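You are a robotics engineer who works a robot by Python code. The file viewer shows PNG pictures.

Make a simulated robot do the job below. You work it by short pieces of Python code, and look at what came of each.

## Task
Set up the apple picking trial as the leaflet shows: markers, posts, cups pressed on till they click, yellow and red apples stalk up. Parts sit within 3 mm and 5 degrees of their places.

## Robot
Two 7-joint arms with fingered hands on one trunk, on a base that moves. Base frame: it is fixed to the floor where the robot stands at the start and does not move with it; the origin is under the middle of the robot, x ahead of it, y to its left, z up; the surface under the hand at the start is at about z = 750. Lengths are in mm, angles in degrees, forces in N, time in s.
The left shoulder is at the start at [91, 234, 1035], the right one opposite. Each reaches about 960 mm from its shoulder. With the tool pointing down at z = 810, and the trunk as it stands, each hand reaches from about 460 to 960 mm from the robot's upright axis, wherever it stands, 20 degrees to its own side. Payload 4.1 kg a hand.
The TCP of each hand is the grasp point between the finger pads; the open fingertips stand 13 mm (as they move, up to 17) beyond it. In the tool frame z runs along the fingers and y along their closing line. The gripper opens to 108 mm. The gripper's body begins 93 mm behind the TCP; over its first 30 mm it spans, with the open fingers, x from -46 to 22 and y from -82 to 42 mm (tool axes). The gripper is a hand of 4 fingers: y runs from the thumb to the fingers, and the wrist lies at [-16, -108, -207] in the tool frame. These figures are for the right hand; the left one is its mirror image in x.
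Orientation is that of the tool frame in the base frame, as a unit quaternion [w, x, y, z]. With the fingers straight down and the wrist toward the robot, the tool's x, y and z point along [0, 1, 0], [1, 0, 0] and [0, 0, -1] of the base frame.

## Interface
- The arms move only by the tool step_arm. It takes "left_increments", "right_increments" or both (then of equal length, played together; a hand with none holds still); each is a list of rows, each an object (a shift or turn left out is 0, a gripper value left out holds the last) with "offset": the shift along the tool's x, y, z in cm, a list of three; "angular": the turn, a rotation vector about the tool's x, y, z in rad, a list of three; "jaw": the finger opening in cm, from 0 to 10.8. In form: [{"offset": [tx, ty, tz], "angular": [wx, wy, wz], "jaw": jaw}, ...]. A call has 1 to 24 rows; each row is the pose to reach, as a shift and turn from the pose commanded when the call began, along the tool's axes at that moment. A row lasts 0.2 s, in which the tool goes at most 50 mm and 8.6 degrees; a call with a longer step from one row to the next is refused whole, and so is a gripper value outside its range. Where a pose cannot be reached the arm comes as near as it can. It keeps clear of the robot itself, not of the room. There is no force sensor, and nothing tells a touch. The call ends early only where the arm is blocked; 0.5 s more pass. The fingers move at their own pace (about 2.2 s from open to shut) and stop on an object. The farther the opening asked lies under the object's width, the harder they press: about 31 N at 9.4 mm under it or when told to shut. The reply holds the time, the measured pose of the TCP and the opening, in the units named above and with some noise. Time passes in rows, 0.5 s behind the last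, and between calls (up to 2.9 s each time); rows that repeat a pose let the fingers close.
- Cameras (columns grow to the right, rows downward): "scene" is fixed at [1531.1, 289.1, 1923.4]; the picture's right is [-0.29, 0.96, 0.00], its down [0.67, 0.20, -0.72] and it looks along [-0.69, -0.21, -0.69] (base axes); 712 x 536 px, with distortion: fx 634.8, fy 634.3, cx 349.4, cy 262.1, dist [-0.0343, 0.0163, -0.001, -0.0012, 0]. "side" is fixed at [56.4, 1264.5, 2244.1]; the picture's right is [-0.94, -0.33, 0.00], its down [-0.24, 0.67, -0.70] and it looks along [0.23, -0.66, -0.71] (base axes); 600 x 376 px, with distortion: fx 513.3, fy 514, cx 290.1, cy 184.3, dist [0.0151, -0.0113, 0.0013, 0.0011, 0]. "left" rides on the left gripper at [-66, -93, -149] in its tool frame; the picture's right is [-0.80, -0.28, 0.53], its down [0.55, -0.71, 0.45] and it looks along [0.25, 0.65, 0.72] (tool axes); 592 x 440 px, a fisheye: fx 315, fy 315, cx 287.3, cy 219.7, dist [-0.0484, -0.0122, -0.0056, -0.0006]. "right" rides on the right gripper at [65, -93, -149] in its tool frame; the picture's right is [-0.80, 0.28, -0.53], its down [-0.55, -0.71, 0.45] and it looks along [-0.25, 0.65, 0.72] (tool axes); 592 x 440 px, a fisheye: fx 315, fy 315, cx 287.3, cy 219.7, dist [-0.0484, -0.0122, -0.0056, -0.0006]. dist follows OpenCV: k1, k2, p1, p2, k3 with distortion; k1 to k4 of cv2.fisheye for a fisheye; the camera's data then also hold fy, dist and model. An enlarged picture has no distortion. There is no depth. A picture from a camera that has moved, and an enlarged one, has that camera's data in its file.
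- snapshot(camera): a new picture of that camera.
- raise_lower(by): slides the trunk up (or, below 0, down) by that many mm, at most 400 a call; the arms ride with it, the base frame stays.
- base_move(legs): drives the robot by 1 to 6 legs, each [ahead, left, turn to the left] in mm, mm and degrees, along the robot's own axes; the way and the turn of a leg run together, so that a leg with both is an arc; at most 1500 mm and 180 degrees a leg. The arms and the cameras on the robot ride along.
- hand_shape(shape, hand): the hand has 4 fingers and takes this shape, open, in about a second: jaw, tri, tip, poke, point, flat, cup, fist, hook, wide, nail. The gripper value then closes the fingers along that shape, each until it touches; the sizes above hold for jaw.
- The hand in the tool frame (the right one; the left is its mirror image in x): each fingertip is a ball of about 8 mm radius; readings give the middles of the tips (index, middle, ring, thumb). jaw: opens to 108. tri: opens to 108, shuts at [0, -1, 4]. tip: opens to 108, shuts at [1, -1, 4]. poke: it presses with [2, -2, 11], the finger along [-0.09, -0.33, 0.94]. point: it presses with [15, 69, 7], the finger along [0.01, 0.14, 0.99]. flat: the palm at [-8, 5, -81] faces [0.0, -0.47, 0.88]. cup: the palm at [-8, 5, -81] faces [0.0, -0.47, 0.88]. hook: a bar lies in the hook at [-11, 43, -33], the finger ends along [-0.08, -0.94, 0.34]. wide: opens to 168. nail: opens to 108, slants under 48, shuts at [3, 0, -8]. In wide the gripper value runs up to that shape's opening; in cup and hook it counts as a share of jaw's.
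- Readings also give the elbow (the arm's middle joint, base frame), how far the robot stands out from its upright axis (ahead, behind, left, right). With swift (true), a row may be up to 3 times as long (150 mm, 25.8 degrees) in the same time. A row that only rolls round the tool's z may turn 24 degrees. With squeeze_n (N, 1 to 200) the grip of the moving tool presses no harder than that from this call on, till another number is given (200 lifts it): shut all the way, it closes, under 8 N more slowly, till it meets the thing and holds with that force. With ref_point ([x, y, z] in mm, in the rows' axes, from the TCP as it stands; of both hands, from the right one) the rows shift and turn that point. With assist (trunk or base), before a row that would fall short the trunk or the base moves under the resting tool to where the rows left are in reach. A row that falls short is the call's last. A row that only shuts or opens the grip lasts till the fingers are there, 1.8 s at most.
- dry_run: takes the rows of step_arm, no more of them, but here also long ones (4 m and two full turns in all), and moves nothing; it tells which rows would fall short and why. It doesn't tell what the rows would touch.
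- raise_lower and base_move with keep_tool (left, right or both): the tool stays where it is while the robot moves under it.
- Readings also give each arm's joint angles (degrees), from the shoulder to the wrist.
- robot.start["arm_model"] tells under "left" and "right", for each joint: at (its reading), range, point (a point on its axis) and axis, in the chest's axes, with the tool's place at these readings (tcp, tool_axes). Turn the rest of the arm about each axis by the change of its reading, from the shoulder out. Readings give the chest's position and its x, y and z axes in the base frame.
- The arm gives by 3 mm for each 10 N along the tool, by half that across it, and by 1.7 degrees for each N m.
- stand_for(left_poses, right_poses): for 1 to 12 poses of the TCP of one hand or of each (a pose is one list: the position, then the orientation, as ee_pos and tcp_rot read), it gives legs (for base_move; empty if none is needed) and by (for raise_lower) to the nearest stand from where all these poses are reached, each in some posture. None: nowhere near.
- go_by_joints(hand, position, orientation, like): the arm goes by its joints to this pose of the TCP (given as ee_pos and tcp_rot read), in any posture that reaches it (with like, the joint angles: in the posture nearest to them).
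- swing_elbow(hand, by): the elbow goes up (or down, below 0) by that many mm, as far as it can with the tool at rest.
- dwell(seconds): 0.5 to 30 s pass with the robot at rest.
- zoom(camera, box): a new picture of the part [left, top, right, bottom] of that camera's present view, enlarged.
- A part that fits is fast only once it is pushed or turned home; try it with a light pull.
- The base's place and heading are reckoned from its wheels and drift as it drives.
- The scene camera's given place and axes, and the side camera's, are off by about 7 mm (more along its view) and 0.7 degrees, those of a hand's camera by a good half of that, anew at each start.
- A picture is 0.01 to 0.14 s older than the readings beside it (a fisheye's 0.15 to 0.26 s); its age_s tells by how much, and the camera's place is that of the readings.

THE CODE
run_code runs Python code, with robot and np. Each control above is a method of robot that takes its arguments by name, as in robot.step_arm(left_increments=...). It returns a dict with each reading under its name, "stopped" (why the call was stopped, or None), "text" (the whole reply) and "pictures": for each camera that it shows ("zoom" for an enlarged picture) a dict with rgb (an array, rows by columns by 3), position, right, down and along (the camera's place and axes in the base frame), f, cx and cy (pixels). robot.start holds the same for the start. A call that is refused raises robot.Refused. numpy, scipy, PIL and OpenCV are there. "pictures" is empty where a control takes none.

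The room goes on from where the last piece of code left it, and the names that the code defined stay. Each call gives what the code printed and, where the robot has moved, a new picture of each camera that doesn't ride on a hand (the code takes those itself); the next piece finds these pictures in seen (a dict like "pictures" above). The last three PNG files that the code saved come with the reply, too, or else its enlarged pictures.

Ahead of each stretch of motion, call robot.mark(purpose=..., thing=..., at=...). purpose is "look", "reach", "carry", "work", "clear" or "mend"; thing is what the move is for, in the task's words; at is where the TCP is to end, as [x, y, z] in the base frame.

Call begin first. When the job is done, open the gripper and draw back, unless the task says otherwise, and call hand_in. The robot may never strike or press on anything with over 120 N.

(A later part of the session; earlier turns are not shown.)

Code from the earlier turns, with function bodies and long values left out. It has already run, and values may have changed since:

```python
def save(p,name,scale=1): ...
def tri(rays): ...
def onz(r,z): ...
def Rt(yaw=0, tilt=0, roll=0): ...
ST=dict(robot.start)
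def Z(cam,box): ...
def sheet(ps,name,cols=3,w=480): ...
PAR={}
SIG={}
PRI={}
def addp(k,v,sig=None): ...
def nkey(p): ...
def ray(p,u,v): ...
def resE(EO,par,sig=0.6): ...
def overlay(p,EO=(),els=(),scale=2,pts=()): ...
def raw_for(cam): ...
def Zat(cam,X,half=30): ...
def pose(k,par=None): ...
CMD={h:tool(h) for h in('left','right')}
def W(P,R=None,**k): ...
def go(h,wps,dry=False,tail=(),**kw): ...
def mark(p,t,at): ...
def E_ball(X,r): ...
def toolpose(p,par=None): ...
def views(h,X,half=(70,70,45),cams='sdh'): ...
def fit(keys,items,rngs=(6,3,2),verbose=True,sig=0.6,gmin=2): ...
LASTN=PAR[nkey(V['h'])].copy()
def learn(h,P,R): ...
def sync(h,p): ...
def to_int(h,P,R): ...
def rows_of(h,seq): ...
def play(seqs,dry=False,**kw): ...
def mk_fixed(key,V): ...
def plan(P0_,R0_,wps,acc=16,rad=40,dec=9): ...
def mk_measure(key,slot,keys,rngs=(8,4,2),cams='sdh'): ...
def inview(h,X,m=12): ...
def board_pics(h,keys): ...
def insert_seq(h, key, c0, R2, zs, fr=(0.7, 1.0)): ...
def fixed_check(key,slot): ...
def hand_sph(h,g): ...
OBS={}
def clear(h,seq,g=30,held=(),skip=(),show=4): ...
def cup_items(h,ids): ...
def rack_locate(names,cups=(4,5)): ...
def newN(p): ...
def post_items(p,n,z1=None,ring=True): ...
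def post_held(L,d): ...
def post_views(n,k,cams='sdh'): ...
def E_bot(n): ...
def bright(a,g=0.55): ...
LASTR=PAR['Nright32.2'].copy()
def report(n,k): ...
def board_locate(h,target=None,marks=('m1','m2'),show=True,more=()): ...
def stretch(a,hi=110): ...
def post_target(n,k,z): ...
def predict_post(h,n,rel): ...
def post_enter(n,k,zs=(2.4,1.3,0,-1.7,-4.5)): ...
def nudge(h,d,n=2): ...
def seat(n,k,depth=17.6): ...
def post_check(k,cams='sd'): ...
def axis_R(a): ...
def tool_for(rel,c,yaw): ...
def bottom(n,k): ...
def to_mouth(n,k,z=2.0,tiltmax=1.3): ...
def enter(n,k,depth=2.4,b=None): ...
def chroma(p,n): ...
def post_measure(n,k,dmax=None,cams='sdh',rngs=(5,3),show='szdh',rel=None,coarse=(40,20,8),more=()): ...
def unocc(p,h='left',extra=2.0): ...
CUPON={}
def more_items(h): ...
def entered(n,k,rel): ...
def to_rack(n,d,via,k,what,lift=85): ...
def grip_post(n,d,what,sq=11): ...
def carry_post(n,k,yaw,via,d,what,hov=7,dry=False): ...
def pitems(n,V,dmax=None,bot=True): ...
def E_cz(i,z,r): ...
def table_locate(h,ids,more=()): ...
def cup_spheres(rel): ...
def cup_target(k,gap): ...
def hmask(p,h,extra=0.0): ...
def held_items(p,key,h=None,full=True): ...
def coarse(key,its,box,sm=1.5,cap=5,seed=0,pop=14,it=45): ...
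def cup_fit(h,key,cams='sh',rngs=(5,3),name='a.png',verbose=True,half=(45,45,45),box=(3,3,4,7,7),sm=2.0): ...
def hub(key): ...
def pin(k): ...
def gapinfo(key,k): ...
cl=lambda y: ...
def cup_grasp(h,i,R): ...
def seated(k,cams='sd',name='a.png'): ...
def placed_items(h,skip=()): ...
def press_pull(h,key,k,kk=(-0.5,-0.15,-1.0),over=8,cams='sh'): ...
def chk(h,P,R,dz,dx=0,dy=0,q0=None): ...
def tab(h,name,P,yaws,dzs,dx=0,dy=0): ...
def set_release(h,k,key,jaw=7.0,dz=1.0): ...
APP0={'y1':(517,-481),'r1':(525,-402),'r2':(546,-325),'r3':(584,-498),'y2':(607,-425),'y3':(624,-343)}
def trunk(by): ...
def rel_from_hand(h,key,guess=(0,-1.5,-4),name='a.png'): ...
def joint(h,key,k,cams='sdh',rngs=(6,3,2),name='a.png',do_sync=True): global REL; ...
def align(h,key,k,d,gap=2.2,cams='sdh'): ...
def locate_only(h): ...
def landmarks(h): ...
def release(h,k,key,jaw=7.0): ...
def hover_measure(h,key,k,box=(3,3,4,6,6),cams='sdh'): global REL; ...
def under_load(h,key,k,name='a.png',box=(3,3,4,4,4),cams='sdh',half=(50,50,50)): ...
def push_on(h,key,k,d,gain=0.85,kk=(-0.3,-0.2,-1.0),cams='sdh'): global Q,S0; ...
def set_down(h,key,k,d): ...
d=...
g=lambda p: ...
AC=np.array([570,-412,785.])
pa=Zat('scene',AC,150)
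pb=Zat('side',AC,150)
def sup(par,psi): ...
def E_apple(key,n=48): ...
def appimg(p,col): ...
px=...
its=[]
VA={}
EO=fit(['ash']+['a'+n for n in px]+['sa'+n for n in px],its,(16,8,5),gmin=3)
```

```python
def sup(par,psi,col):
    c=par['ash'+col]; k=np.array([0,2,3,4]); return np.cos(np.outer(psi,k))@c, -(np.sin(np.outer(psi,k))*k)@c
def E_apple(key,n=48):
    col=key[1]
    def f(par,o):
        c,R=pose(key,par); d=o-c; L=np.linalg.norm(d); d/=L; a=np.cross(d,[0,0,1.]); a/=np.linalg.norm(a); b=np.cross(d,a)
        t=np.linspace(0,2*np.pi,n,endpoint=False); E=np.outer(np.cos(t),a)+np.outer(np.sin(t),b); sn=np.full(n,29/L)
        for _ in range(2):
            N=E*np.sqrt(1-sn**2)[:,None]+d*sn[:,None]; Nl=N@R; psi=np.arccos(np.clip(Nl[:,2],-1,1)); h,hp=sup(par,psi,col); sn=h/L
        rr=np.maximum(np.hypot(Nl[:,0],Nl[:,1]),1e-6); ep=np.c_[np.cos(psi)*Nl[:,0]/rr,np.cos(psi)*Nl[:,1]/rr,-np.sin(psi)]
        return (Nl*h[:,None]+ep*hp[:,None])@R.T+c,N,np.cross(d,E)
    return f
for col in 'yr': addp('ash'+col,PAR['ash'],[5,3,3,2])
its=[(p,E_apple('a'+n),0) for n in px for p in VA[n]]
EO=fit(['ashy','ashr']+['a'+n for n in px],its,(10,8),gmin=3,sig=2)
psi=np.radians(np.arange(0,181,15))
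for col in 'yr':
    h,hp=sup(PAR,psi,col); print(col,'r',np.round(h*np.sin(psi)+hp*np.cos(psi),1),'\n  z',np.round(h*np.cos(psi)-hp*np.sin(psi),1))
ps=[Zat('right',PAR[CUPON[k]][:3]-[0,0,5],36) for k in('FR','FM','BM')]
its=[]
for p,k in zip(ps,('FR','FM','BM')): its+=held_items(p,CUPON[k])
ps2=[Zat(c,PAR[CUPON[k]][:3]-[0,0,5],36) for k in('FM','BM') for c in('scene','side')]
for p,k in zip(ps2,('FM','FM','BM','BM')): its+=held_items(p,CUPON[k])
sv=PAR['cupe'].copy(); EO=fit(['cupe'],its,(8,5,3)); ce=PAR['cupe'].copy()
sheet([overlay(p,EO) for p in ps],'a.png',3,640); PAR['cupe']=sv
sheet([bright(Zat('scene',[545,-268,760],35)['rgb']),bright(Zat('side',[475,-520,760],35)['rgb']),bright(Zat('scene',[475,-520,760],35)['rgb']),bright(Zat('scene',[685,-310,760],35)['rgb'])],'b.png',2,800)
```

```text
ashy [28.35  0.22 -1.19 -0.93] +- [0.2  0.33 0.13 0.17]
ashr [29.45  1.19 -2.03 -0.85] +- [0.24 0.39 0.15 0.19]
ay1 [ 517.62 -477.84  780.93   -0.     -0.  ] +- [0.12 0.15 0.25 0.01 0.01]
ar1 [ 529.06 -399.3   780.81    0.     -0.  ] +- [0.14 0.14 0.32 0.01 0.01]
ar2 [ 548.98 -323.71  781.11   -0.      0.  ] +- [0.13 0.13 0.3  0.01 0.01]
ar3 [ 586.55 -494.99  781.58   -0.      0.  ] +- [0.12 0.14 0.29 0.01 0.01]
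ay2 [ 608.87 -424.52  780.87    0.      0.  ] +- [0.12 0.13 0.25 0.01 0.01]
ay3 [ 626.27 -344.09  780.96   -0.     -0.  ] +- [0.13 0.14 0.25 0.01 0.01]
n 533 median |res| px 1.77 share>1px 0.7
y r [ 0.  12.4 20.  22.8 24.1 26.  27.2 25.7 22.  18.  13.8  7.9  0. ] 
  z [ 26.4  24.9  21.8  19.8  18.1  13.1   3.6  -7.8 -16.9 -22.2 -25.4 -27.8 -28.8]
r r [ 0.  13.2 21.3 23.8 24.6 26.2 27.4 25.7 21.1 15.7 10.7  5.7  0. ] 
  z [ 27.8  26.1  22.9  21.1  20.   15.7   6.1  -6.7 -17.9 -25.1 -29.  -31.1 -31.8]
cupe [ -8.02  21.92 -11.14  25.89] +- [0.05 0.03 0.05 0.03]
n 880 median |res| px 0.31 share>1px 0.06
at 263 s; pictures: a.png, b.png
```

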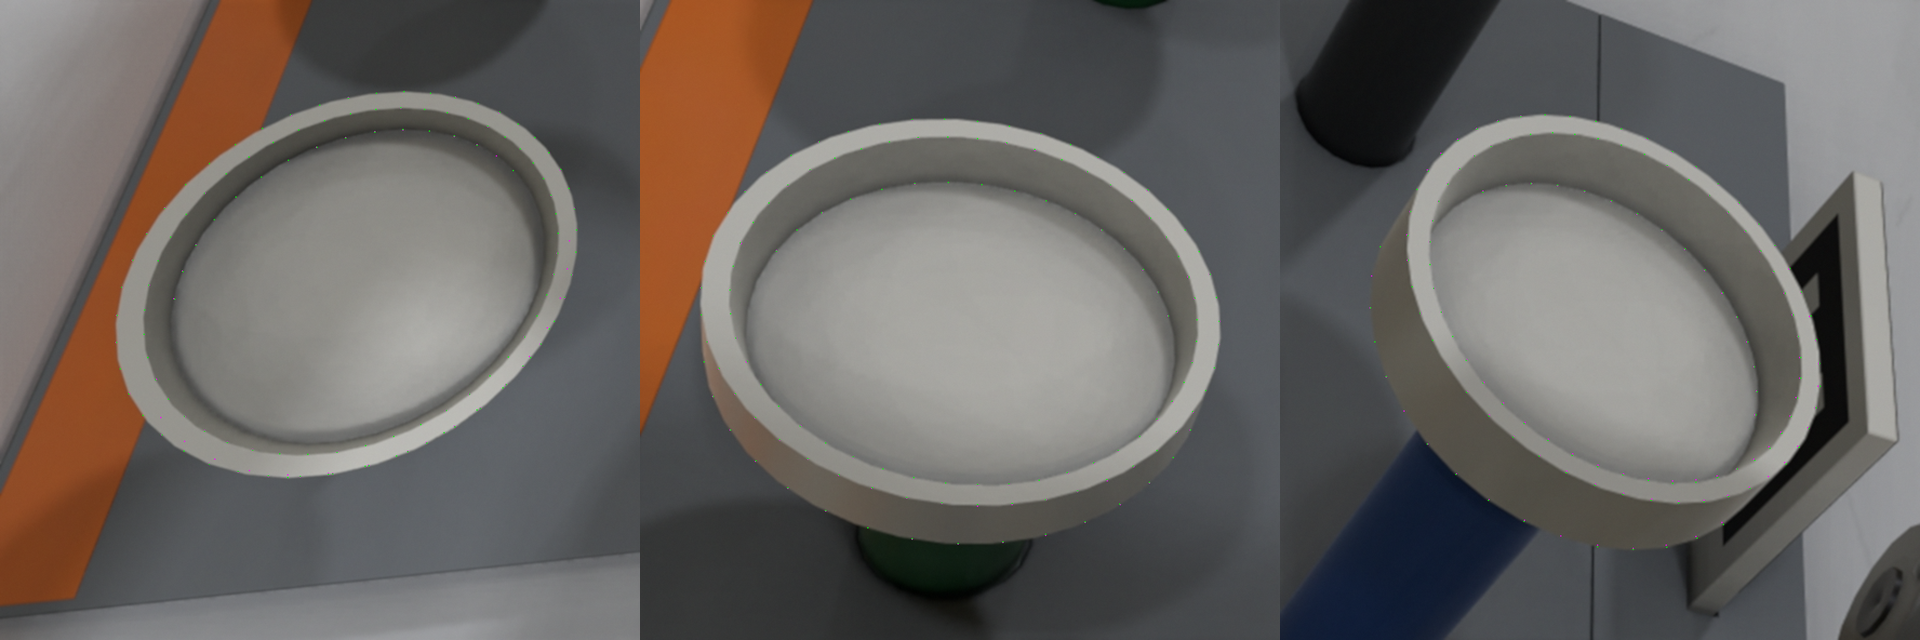

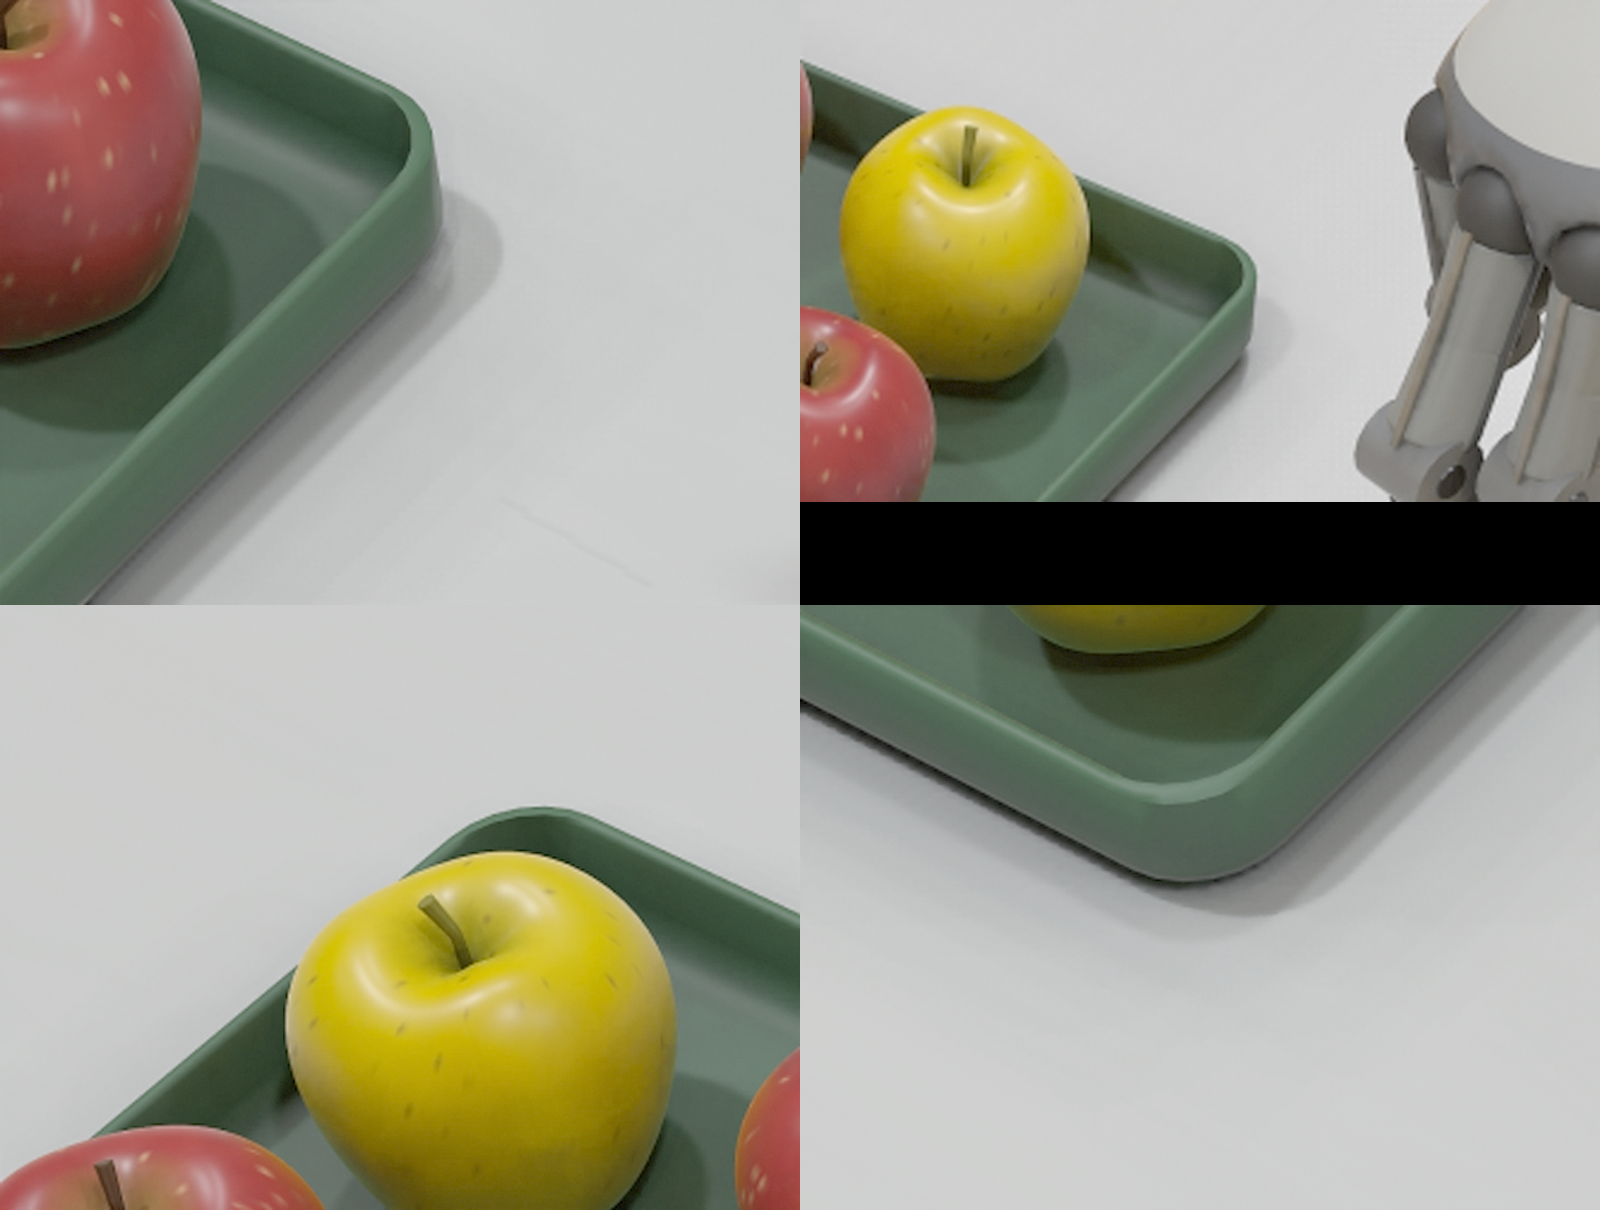

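```python
for n in APP0: OBS.pop(n)
TRAY=[onz(ray(pa,u/2,v/2),768)[:2] for u,v in((612,238),(1268,540),(880,940),(196,582))]; print(np.round(TRAY))
OBS['tray']=[(*(TRAY[i]+(TRAY[(i+1)%4]-TRAY[i])*t),3,769) for i in range(4) for t in np.linspace(0,1,50)]
INTRAY=['y1','r1','r2','r3','y2','y3']
def apple_grasp(n,R): 
    c=PAR['a'+n][:3]; return c+[0,0,(3.0 if n[0]=='y' else 5.0)+3.0]-R@np.array([-0.8,-1.5,0])
def sclear(h,poses,g,names,held=()):
    S_=np.vstack([hand_sph(h,g)]+([np.array(held,float)] if len(held) else [])); best=(1e9,None,None)
    for P,R in poses:
        X=S_[:,:3]@R.T+P
        for n in names:
            d=np.linalg.norm(X-PAR['a'+n][:3]-[0,0,3],axis=1)-S_[:,3]-29.5
            if d.min()<best[0]: best=(round(float(d.min()),1),n,int(d.argmin()))
    return best
def yawtab(n,others,yaws=range(-40,81,10),g=72):
    out=[]
    for y in yaws:
        R=Rt(y); G=apple_grasp(n,R); b=sclear('right',[(G+[0,0,z],R) for z in range(0,50,4)],g,others); r=chk('right',G,R,0)
        out.append('%d:%5.1f%s/%s'%(y,min(b[0],99),b[1] or '','%d'%r[2] if r[1]<2 else 'x'))
    print(n,' '.join(out))
for n in INTRAY: yawtab(n,[m for m in INTRAY if m!=n])
```

```text
[[ 452. -508.]
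 [ 512. -272.]
 [ 678. -312.]
 [ 613. -552.]]
y1 -40:-13.2r3/50 -30:-18.4r3/58 -20:-18.4r3/66 -10:-21.0r3/67 0:-21.2r3/68 10:-15.6r3/69 20: -7.2r3/69 30:  2.2r3/67 40:  5.3r1/62 50: -3.0r1/55 60: -9.4r1/46 70:-12.1r1/31 80:-11.3r1/x
r1 -40: -4.7y2/44 -30: -7.5y2/51 -20: -6.5y2/59 -10: -9.6y2/66 0: -8.1y2/66 10: -2.6y2/67 20:  5.4y2/68 30:  8.2r2/65 40: -0.4r2/65 50: -7.6r2/62 60:-11.7r2/55 70:-11.4r2/45 80:-14.1r2/30
r2 -40: -6.1y3/41 -30:-10.1y3/48 -20: -9.7y3/55 -10:-12.4y3/58 0:-12.2y3/61 10: -7.3y3/63 20:  0.4y3/65 30:  9.4y3/64 40: 12.2r1/58 50:  5.8r1/57 60:  0.8r1/54 70: -2.2r1/45 80: -2.6r1/28
r3 -40:  0.0y1/50 -30: -5.5y1/53 -20: -9.1y1/54 -10: -9.7y1/54 0: -7.3y1/54 10: -2.5y1/52 20:  3.8y1/45 30:  3.4y2/35 40: -5.0y2/x 50:-11.6y2/x 60:-14.6y2/x 70:-13.9y2/x 80:-17.5y2/x
y2 -40:  9.3r1/43 -30:  4.9r1/47 -20:  2.6r1/49 -10:  3.1r1/51 0:  6.1r1/51 10: 10.9r1/49 20: 17.1r1/44 30: 12.8y3/35 40:  3.9y3/x 50: -3.7y3/x 60: -8.7y3/x 70: -9.5y3/x 80:-10.5y3/x
y3 -40:  7.4r2/34 -30:  2.4r2/40 -20: -0.5r2/43 -10: -0.9r2/46 0:  1.4r2/46 10:  5.9r2/46 20: 11.9r2/41 30: 18.8r2/34 40: 17.5y2/x 50: 11.0y2/x 60:  5.8y2/x 70:  2.3y2/x 80:  1.3y2/x
at 263 s; pictures: none, as the robot has not moved
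```

```python
e=set_down('right','u1','BR',d)
assert abs(e[2])<0.7
Sx=release('right','BR','u1',jaw=7.4)
Ra=Rt(20); G=apple_grasp('y2',Ra); print(G)
wps=[W(Sx+[0,0,42],v=30,r=20),W([450,-345,950],Rt(38),r=60),W(G+[-12,6,90],Ra,r=30),W(G+[0,0,32],Ra,v=25)]
seq=plan(*CMD['right'],wps); c=clear('right',seq+[(G,Ra,None)],74,show=5); print(sclear('right',[s[:2] for s in seq]+[(G+[0,0,z],Ra) for z in range(0,32,4)],74,INTRAY)); r=play({'right':seq+[(G,Ra,None)]},dry=True)
```

```text
t=264.3 right n=3 at [ 329.2 -275.7  913.9] err [ 3.32  1.43 -0.67] [-0.32  0.33 -0.16] grip 39.4 q [ 25  58 -48 126  50 -54  10]
coarse [ 324.92 -279.74  918.65    0.86    0.16] 281.4 234.4
[20, 18, 2, 8, 26, 32, 8, 10]
off home [ 0.4  -0.69 -0.11]
t=265.9 right n=1 at [ 329.2 -275.6  913.6] err [ 3.32  1.53 -0.97] [-0.32  0.33 -0.16] grip 73.7 q [ 25  58 -48 126  50 -54  10]
[ 610.01 -423.25  786.87]
15 rows, clearance [('tray', (6.1, 5)), ('BR', (8.0, 15)), ('BM', (43.4, 0)), ('FR', (66.5, 15)), ('sR', (80.6, 5))]
(5.0, 'y2', 15)
15 rows; ['every row is in reach']
at 266 s; pictures: scene, side, c.png
```

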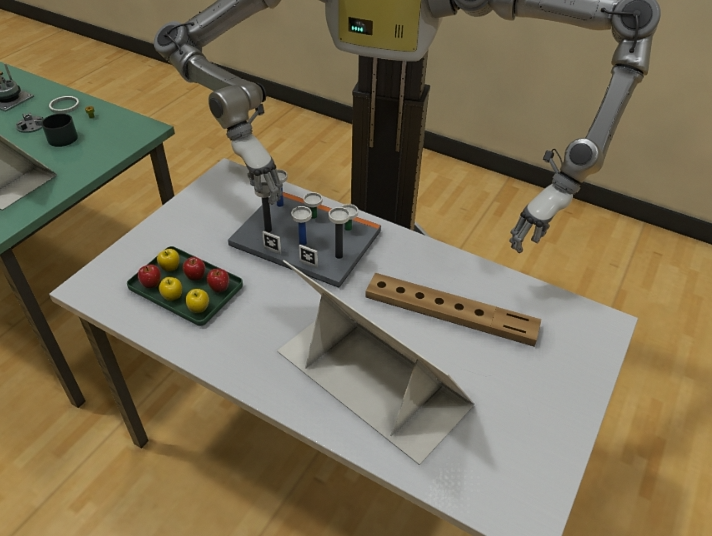

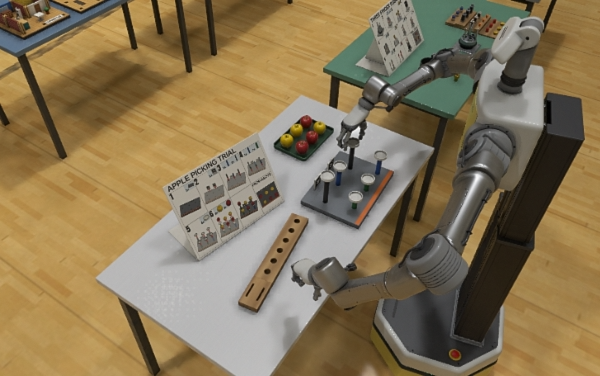

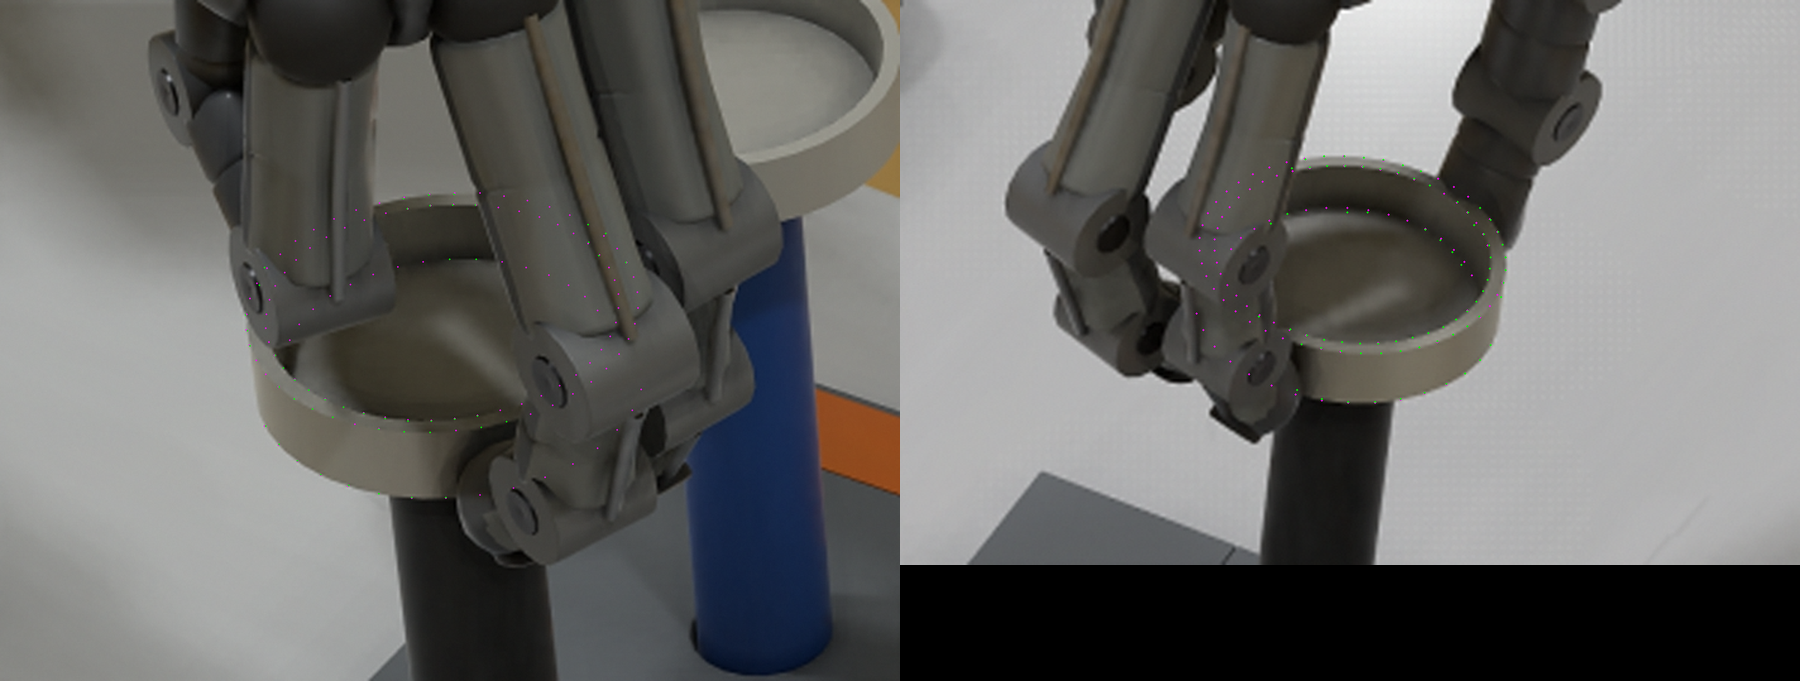

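```python
mark('reach','yellow apple',G); play({'right':seq+[seq[-1]]})
seated('BR',name='c.png')
def tray_locate(h,names,name='a.png'):
    its=[]
    for n in names:
        if inview(h,PAR['a'+n][:3],25): its.append((Zat(h,PAR['a'+n][:3],42),E_apple('a'+n),0))
    p=its[0][0]; newN(p); k=nkey(p); L=LASTN if h=='left' else LASTR; PAR[k]=L.copy(); m=unocc(p,h,2); SIG[k]=np.array([4,4,4,.1,.1,.1]); PRI[k]=np.r_[0,0,0,L[3:]]
    EO=fit([k],[a+(m,) for a in its],(30,16,10),gmin=2.5,sig=3); L[:3]=PAR[k][:3]; sync(h,p)
    sheet([overlay(a[0],EO) for a in its],name,min(3,len(its)),600)
tray_locate('right',['y2']+[n for n in INTRAY if n!='y2'])
P,R=CMD['right']; tp=np.array(ST['right_fingertips'])[[0,1,3]]@R.T+P
V=views('right',P-[0,0,15],(70,70,70),'sd'); sheet([overlay(V[k],els=[E_ball(x,8) for x in tp],scale=1) for k in V]+[Z('side',[215,170,290,240])],'b.png',3,640)
```

```text
t=269.4 right n=15 at [ 614.3 -420.6  816.7] err [ 4.29  2.65 -2.17] [-0.03  0.16  0.2 ] grip 73.7 q [ 45  36 -46  54  60 -40  -2]
coarse [ 323.9  -278.59  918.51    0.9     0.6 ] 543.5 414.3
BR cup-hole [ -0.36   0.36 144.05] tilt [-0.12  0.04] [48, 48, 15, 14, 40, 48, 16, 16]
Nright269.4 [-4.42 -0.43  0.34  0.08 -0.16 -0.07] +- [0.09 0.09 0.17 0.08 0.09 0.05]
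n 206 median |res| px 2.61 share>1px 0.76
true-cmd [ 0.05 -0.16 -1.25] [0.15 0.03 0.15]
at 269 s; pictures: scene, side, c.png, a.png, b.png
```

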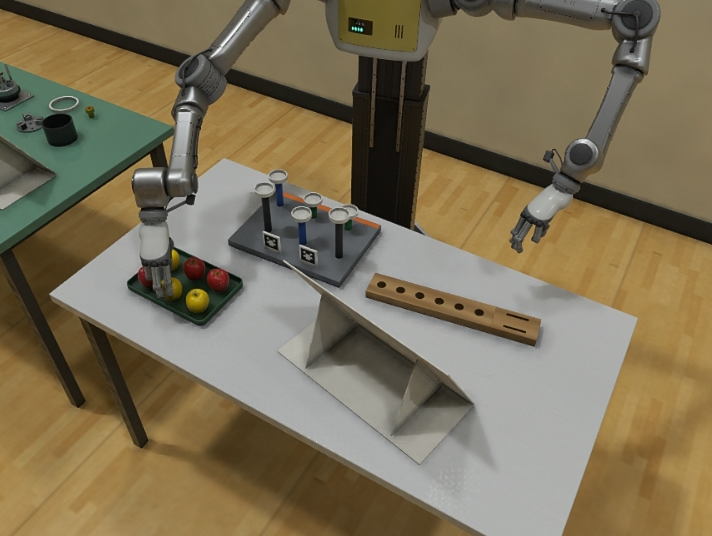

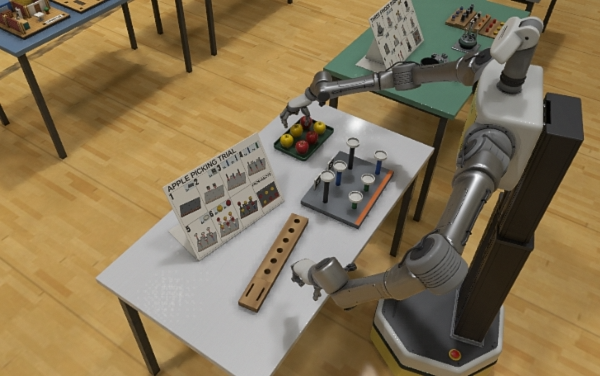

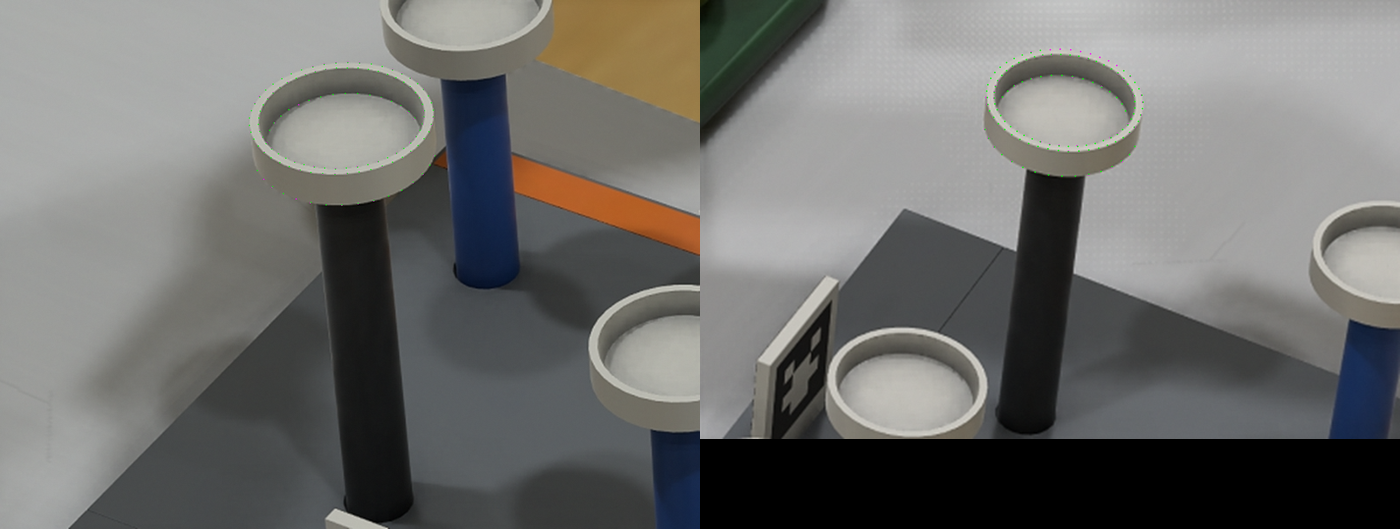

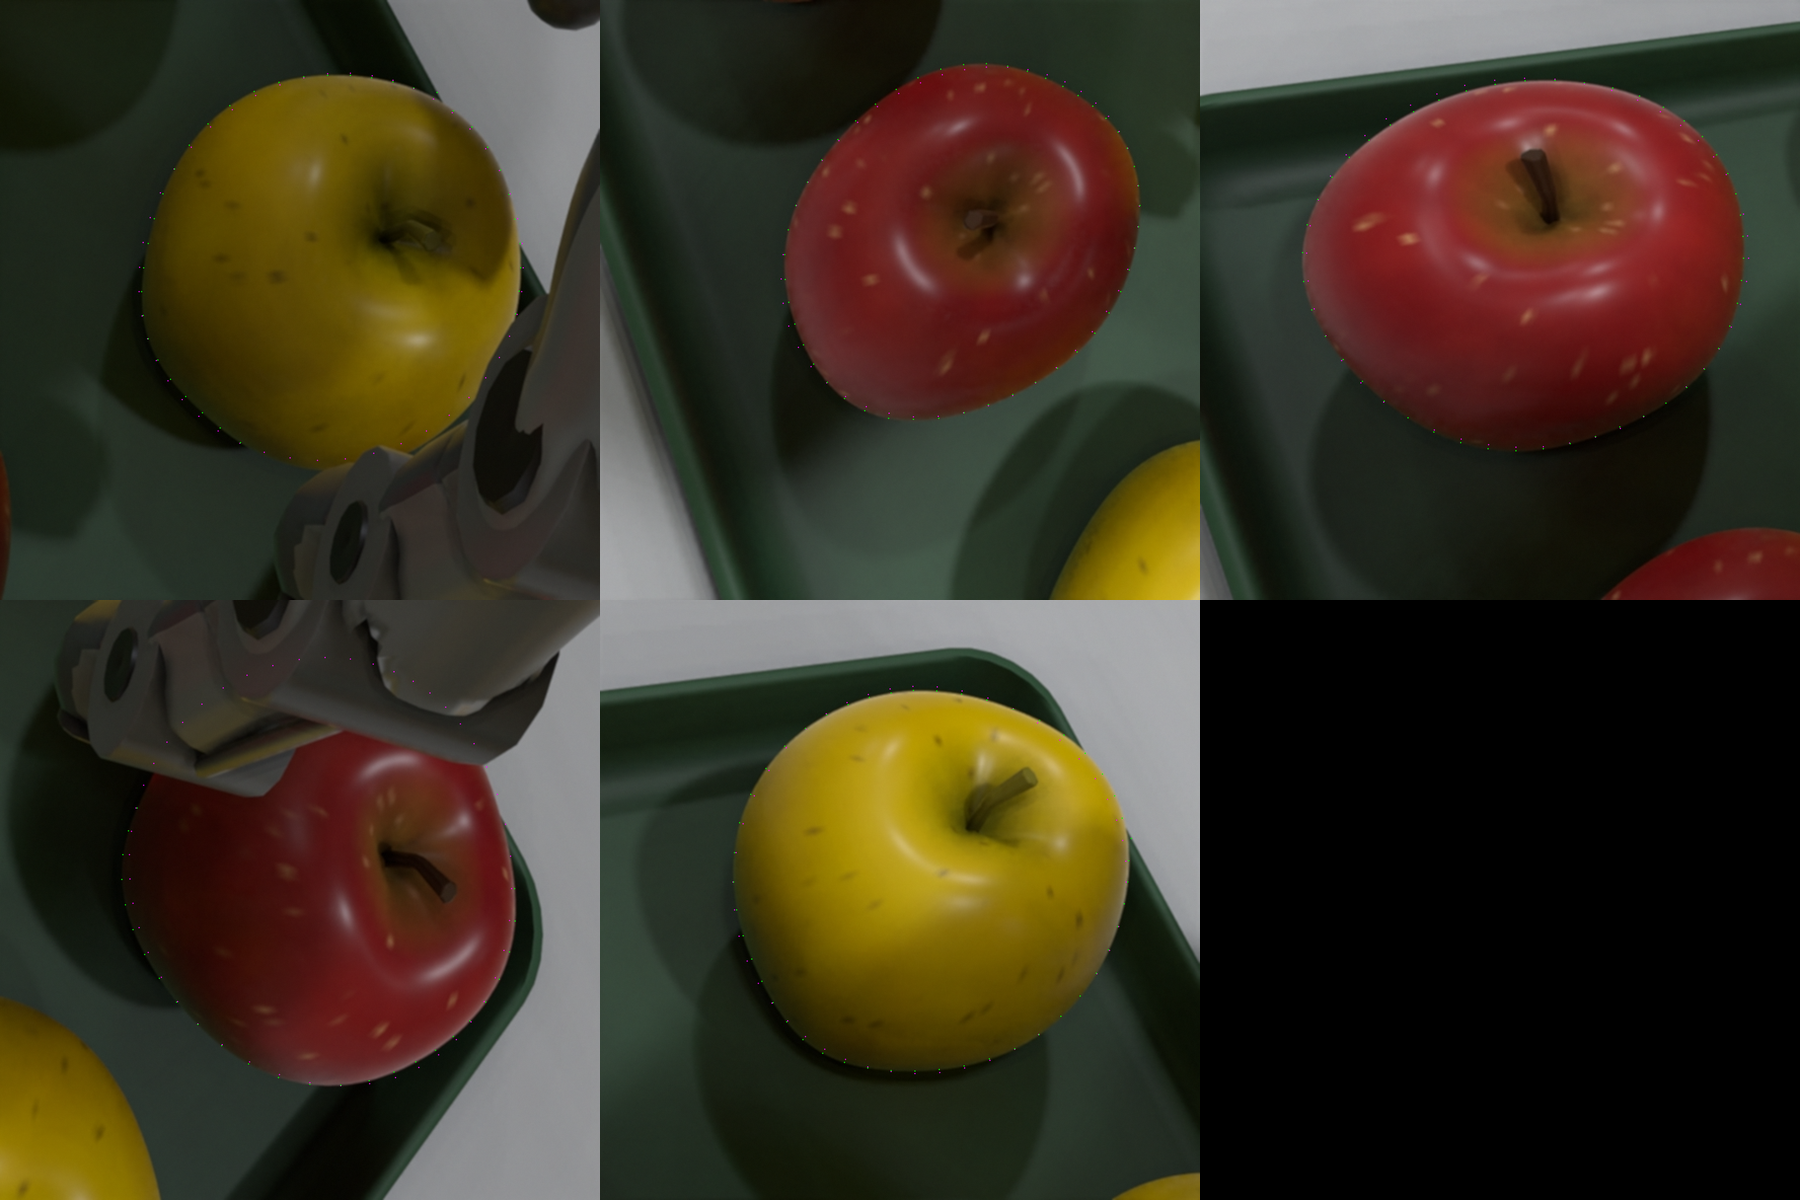

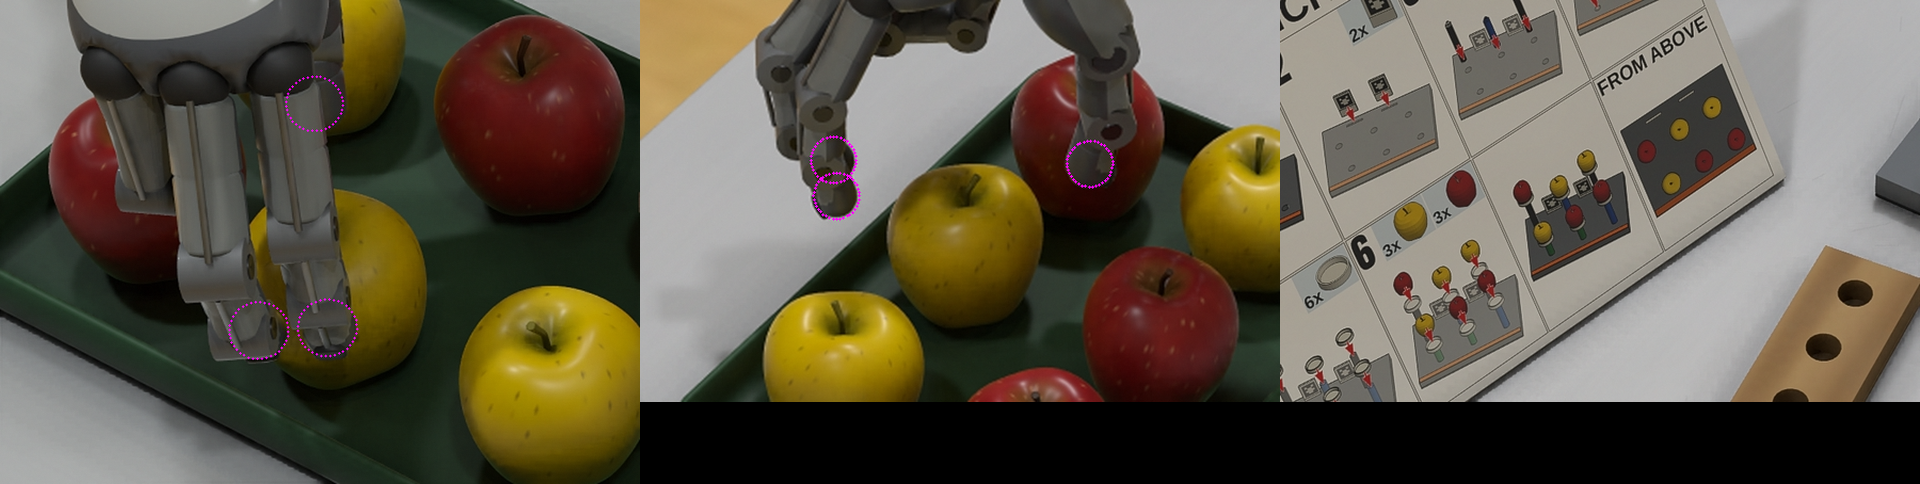

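```python
mark('reach','yellow apple',G)
go('right',[W(G+[0,0,12],Ra,v=18,r=6),W(G,Ra,v=18)])
pre=Zat('right',PAR['ay2'][:3]+[0,0,5],45)
play({'right':[(G,Ra,0)]},squeeze_n=10); print(ST['right_fingertips'])
post=Z('right',pre['box']) if 'box' in pre else Zat('right',PAR['ay2'][:3]+[0,0,5],45)
V=views('right',PAR['ay2'][:3]+[0,0,5],(50,50,45),'sd')
sheet([pre,post],'a.png',2,800); sheet([V[k] for k in V],'b.png',2,800); print(list(pre.keys()))
```

```text
t=271.2 right n=4 at [ 613.2 -422.4  787.3] err [3.19 0.85 0.43] [ 0.04  0.25 -0.3 ] grip 73.7 q [ 46  33 -46  47  62 -37  -6]
t=272.7 right n=1 at [ 613.1 -422.6  787.2] err [3.09 0.65 0.33] [ 0.01  0.41 -0.3 ] grip 50.0 q [ 46  33 -46  47  62 -37  -6]
[[9.3, 29.9, 3.8], [-9.2, 31.3, 4.6], [-26.9, -8.7, -59.7], [-3.1, -34.4, 2.5]]
['position', 'right', 'down', 'along', 'f', 'cx', 'cy', 'age_s', 'rgb', 'cam', 'stand', 't', 'tool']
at 273 s; pictures: scene, side, a.png, b.png
```

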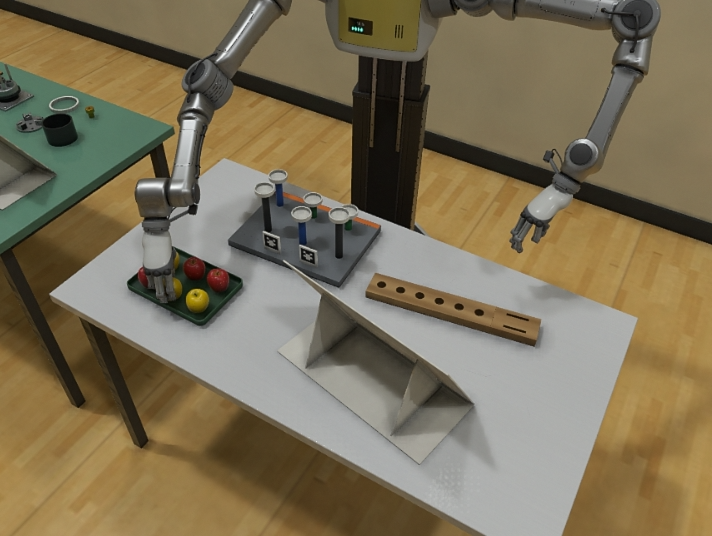

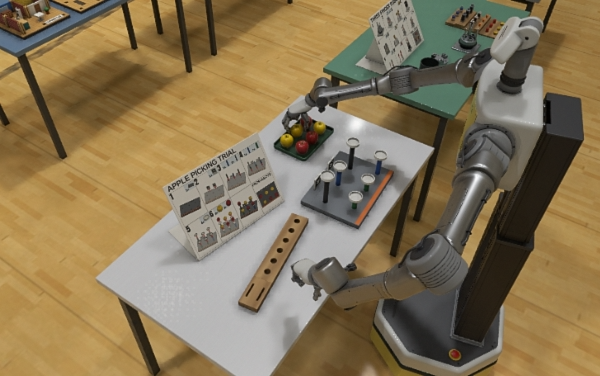

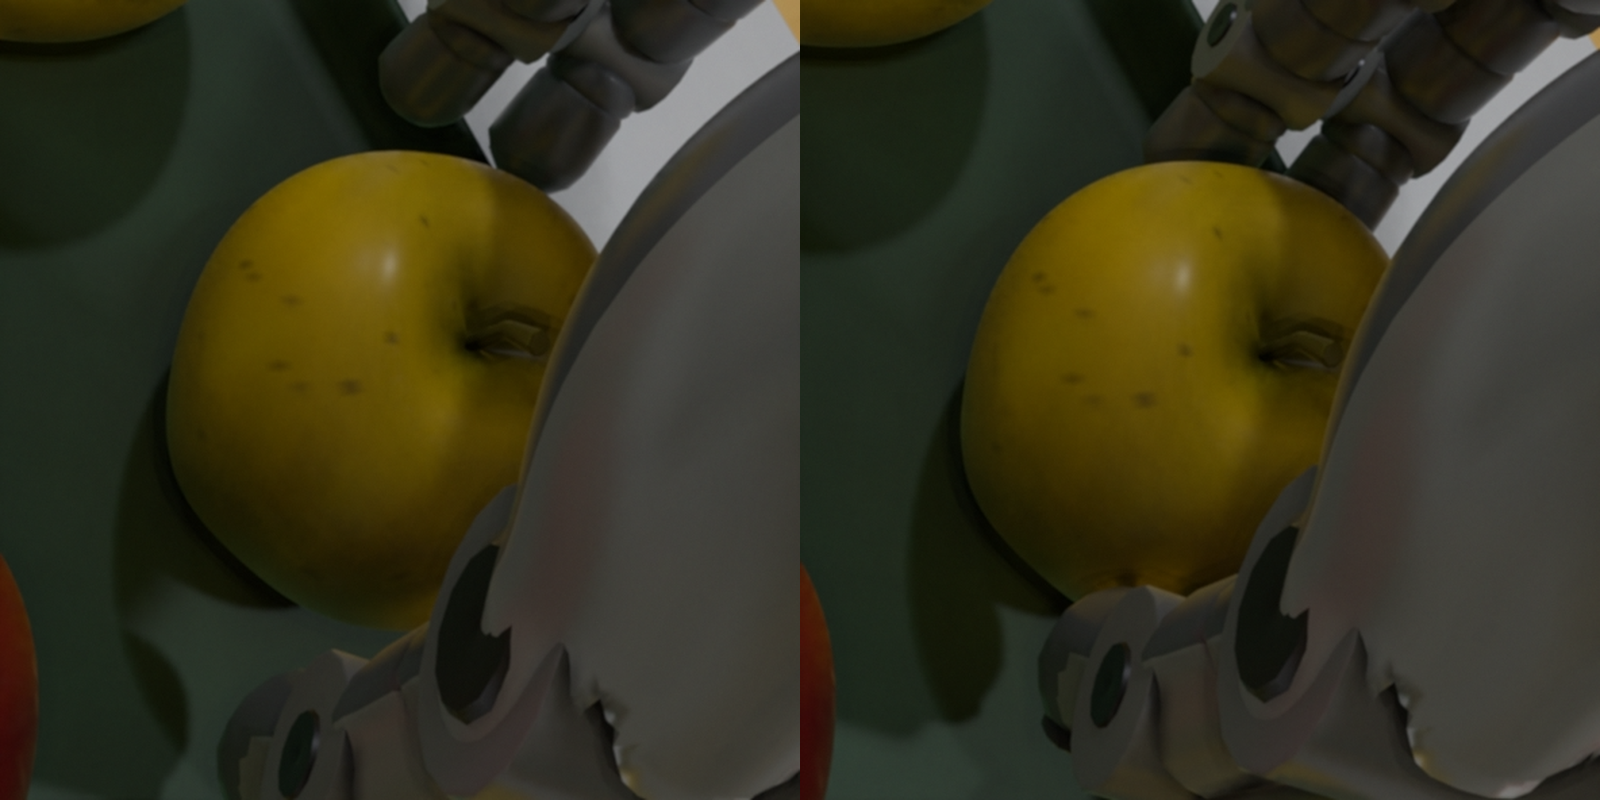

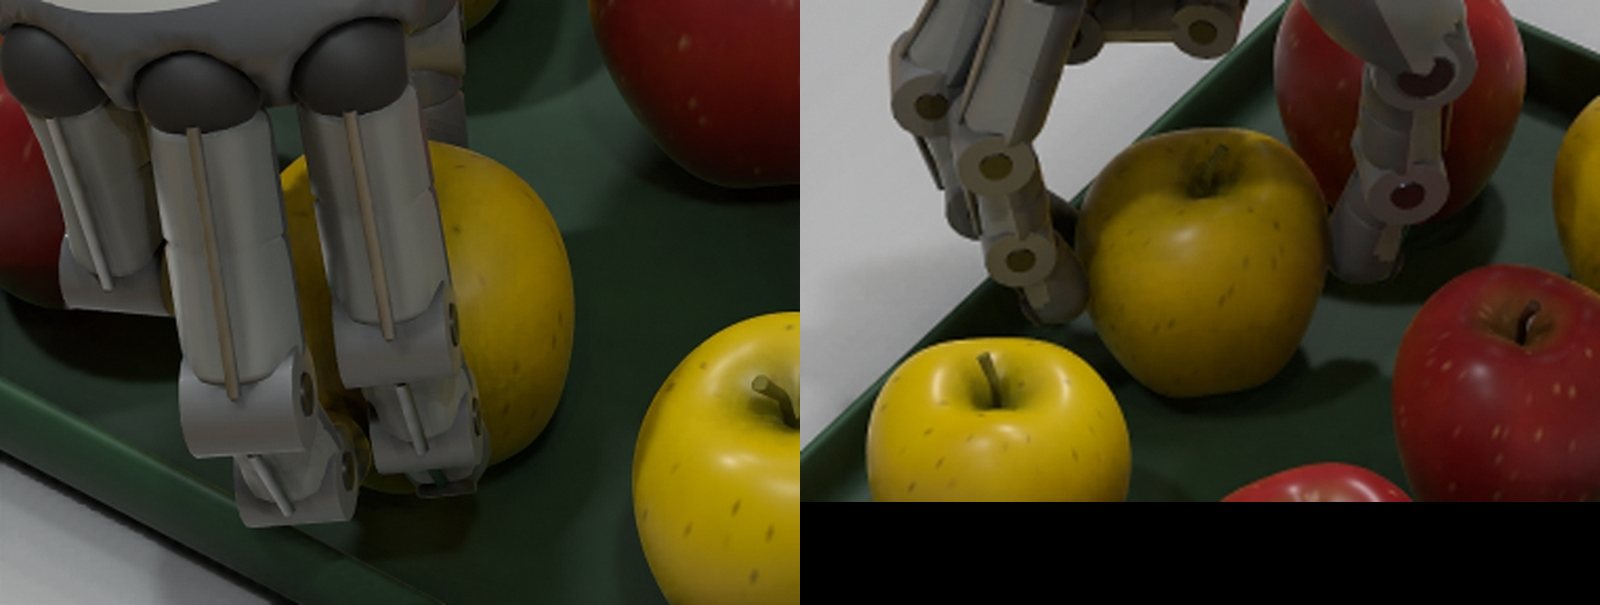

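```python
def apple_fit(h,key,cams='sdh',name='a.png',rngs=(24,14,9),half=(50,50,45),verbose=False,masked=True):
    V=views(h,PAR[key][:3],half,cams); PRI[key]=PAR[key].copy(); its=[(p,E_apple(key),0)+((hmask(p,h,1.5),) if masked else ()) for p in V.values()]
    EO=fit([key],its,rngs,verbose=verbose,gmin=2.5,sig=2.5); sheet([overlay(V[k],EO) for k in V],name,len(V),min(900,1900//len(V)))
    print(key,PAR[key][:3],[(len(m['idx']),float(np.median(np.abs(resE([m],PAR,1))).round(1))) for m in EO if len(m['idx'])]); return V
def apple_rel(h,key,name='a.png'):
    p=raw_for(h); newN(p); PAR[nkey(p)]=LASTR.copy(); Pt,R_=toolpose(p); apple_fit(h,key,'dh' ,name); rel=R_.T@(PAR[key][:3]-Pt); print('rel',rel,'tool-cmd',Pt-CMD[h][0]); return rel
HOME=lambda k: PAR[CUPON[k]][:3]+[0,0,20.0]
rel=apple_rel('right','ay2'); INTRAY.remove('y2')
asph=lambda rel:[(rel[0],rel[1],rel[2]-3,29.5),(rel[0],rel[1],rel[2]+12,18)]
Q=Rt(35); T=HOME('FL')+[0,0,13]-Q@rel; P0_=CMD['right'][0]; print(T)
wps=[W(P0_+[0,0,75],v=30,r=25),W([450,-265,975],Rt(28),r=60),W([285,-105,970],Q,r=45),W(T+[0,0,35],Q,r=20,v=30),W(T,Q,v=15)]
seq=plan(*CMD['right'],wps); c=clear('right',seq,52,asph(rel),show=6,skip=('tray',)); print(sclear('right',[s[:2] for s in seq],52,INTRAY,asph(rel))); r=play({'right':seq},dry=True)
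```

```text
ay2 [ 606.57 -424.91  780.75] [(46, 3.1), (26, 2.7)]
rel [-0.73 -1.24  5.78] tool-cmd [-2.51 -0.57 -0.34]
[254.38 -69.17 877.93]
21 rows, clearance [('FL', (1.6, 25)), ('BL', (24.4, 7)), ('BR', (53.8, 15)), ('BM', (55.1, 25)), ('FM', (61.8, 24)), ('sR', (105.5, 25))]
(16.1, 'r3', 24)
21 rows; ['every row is in reach']
at 273 s; pictures: scene, side, a.png
```

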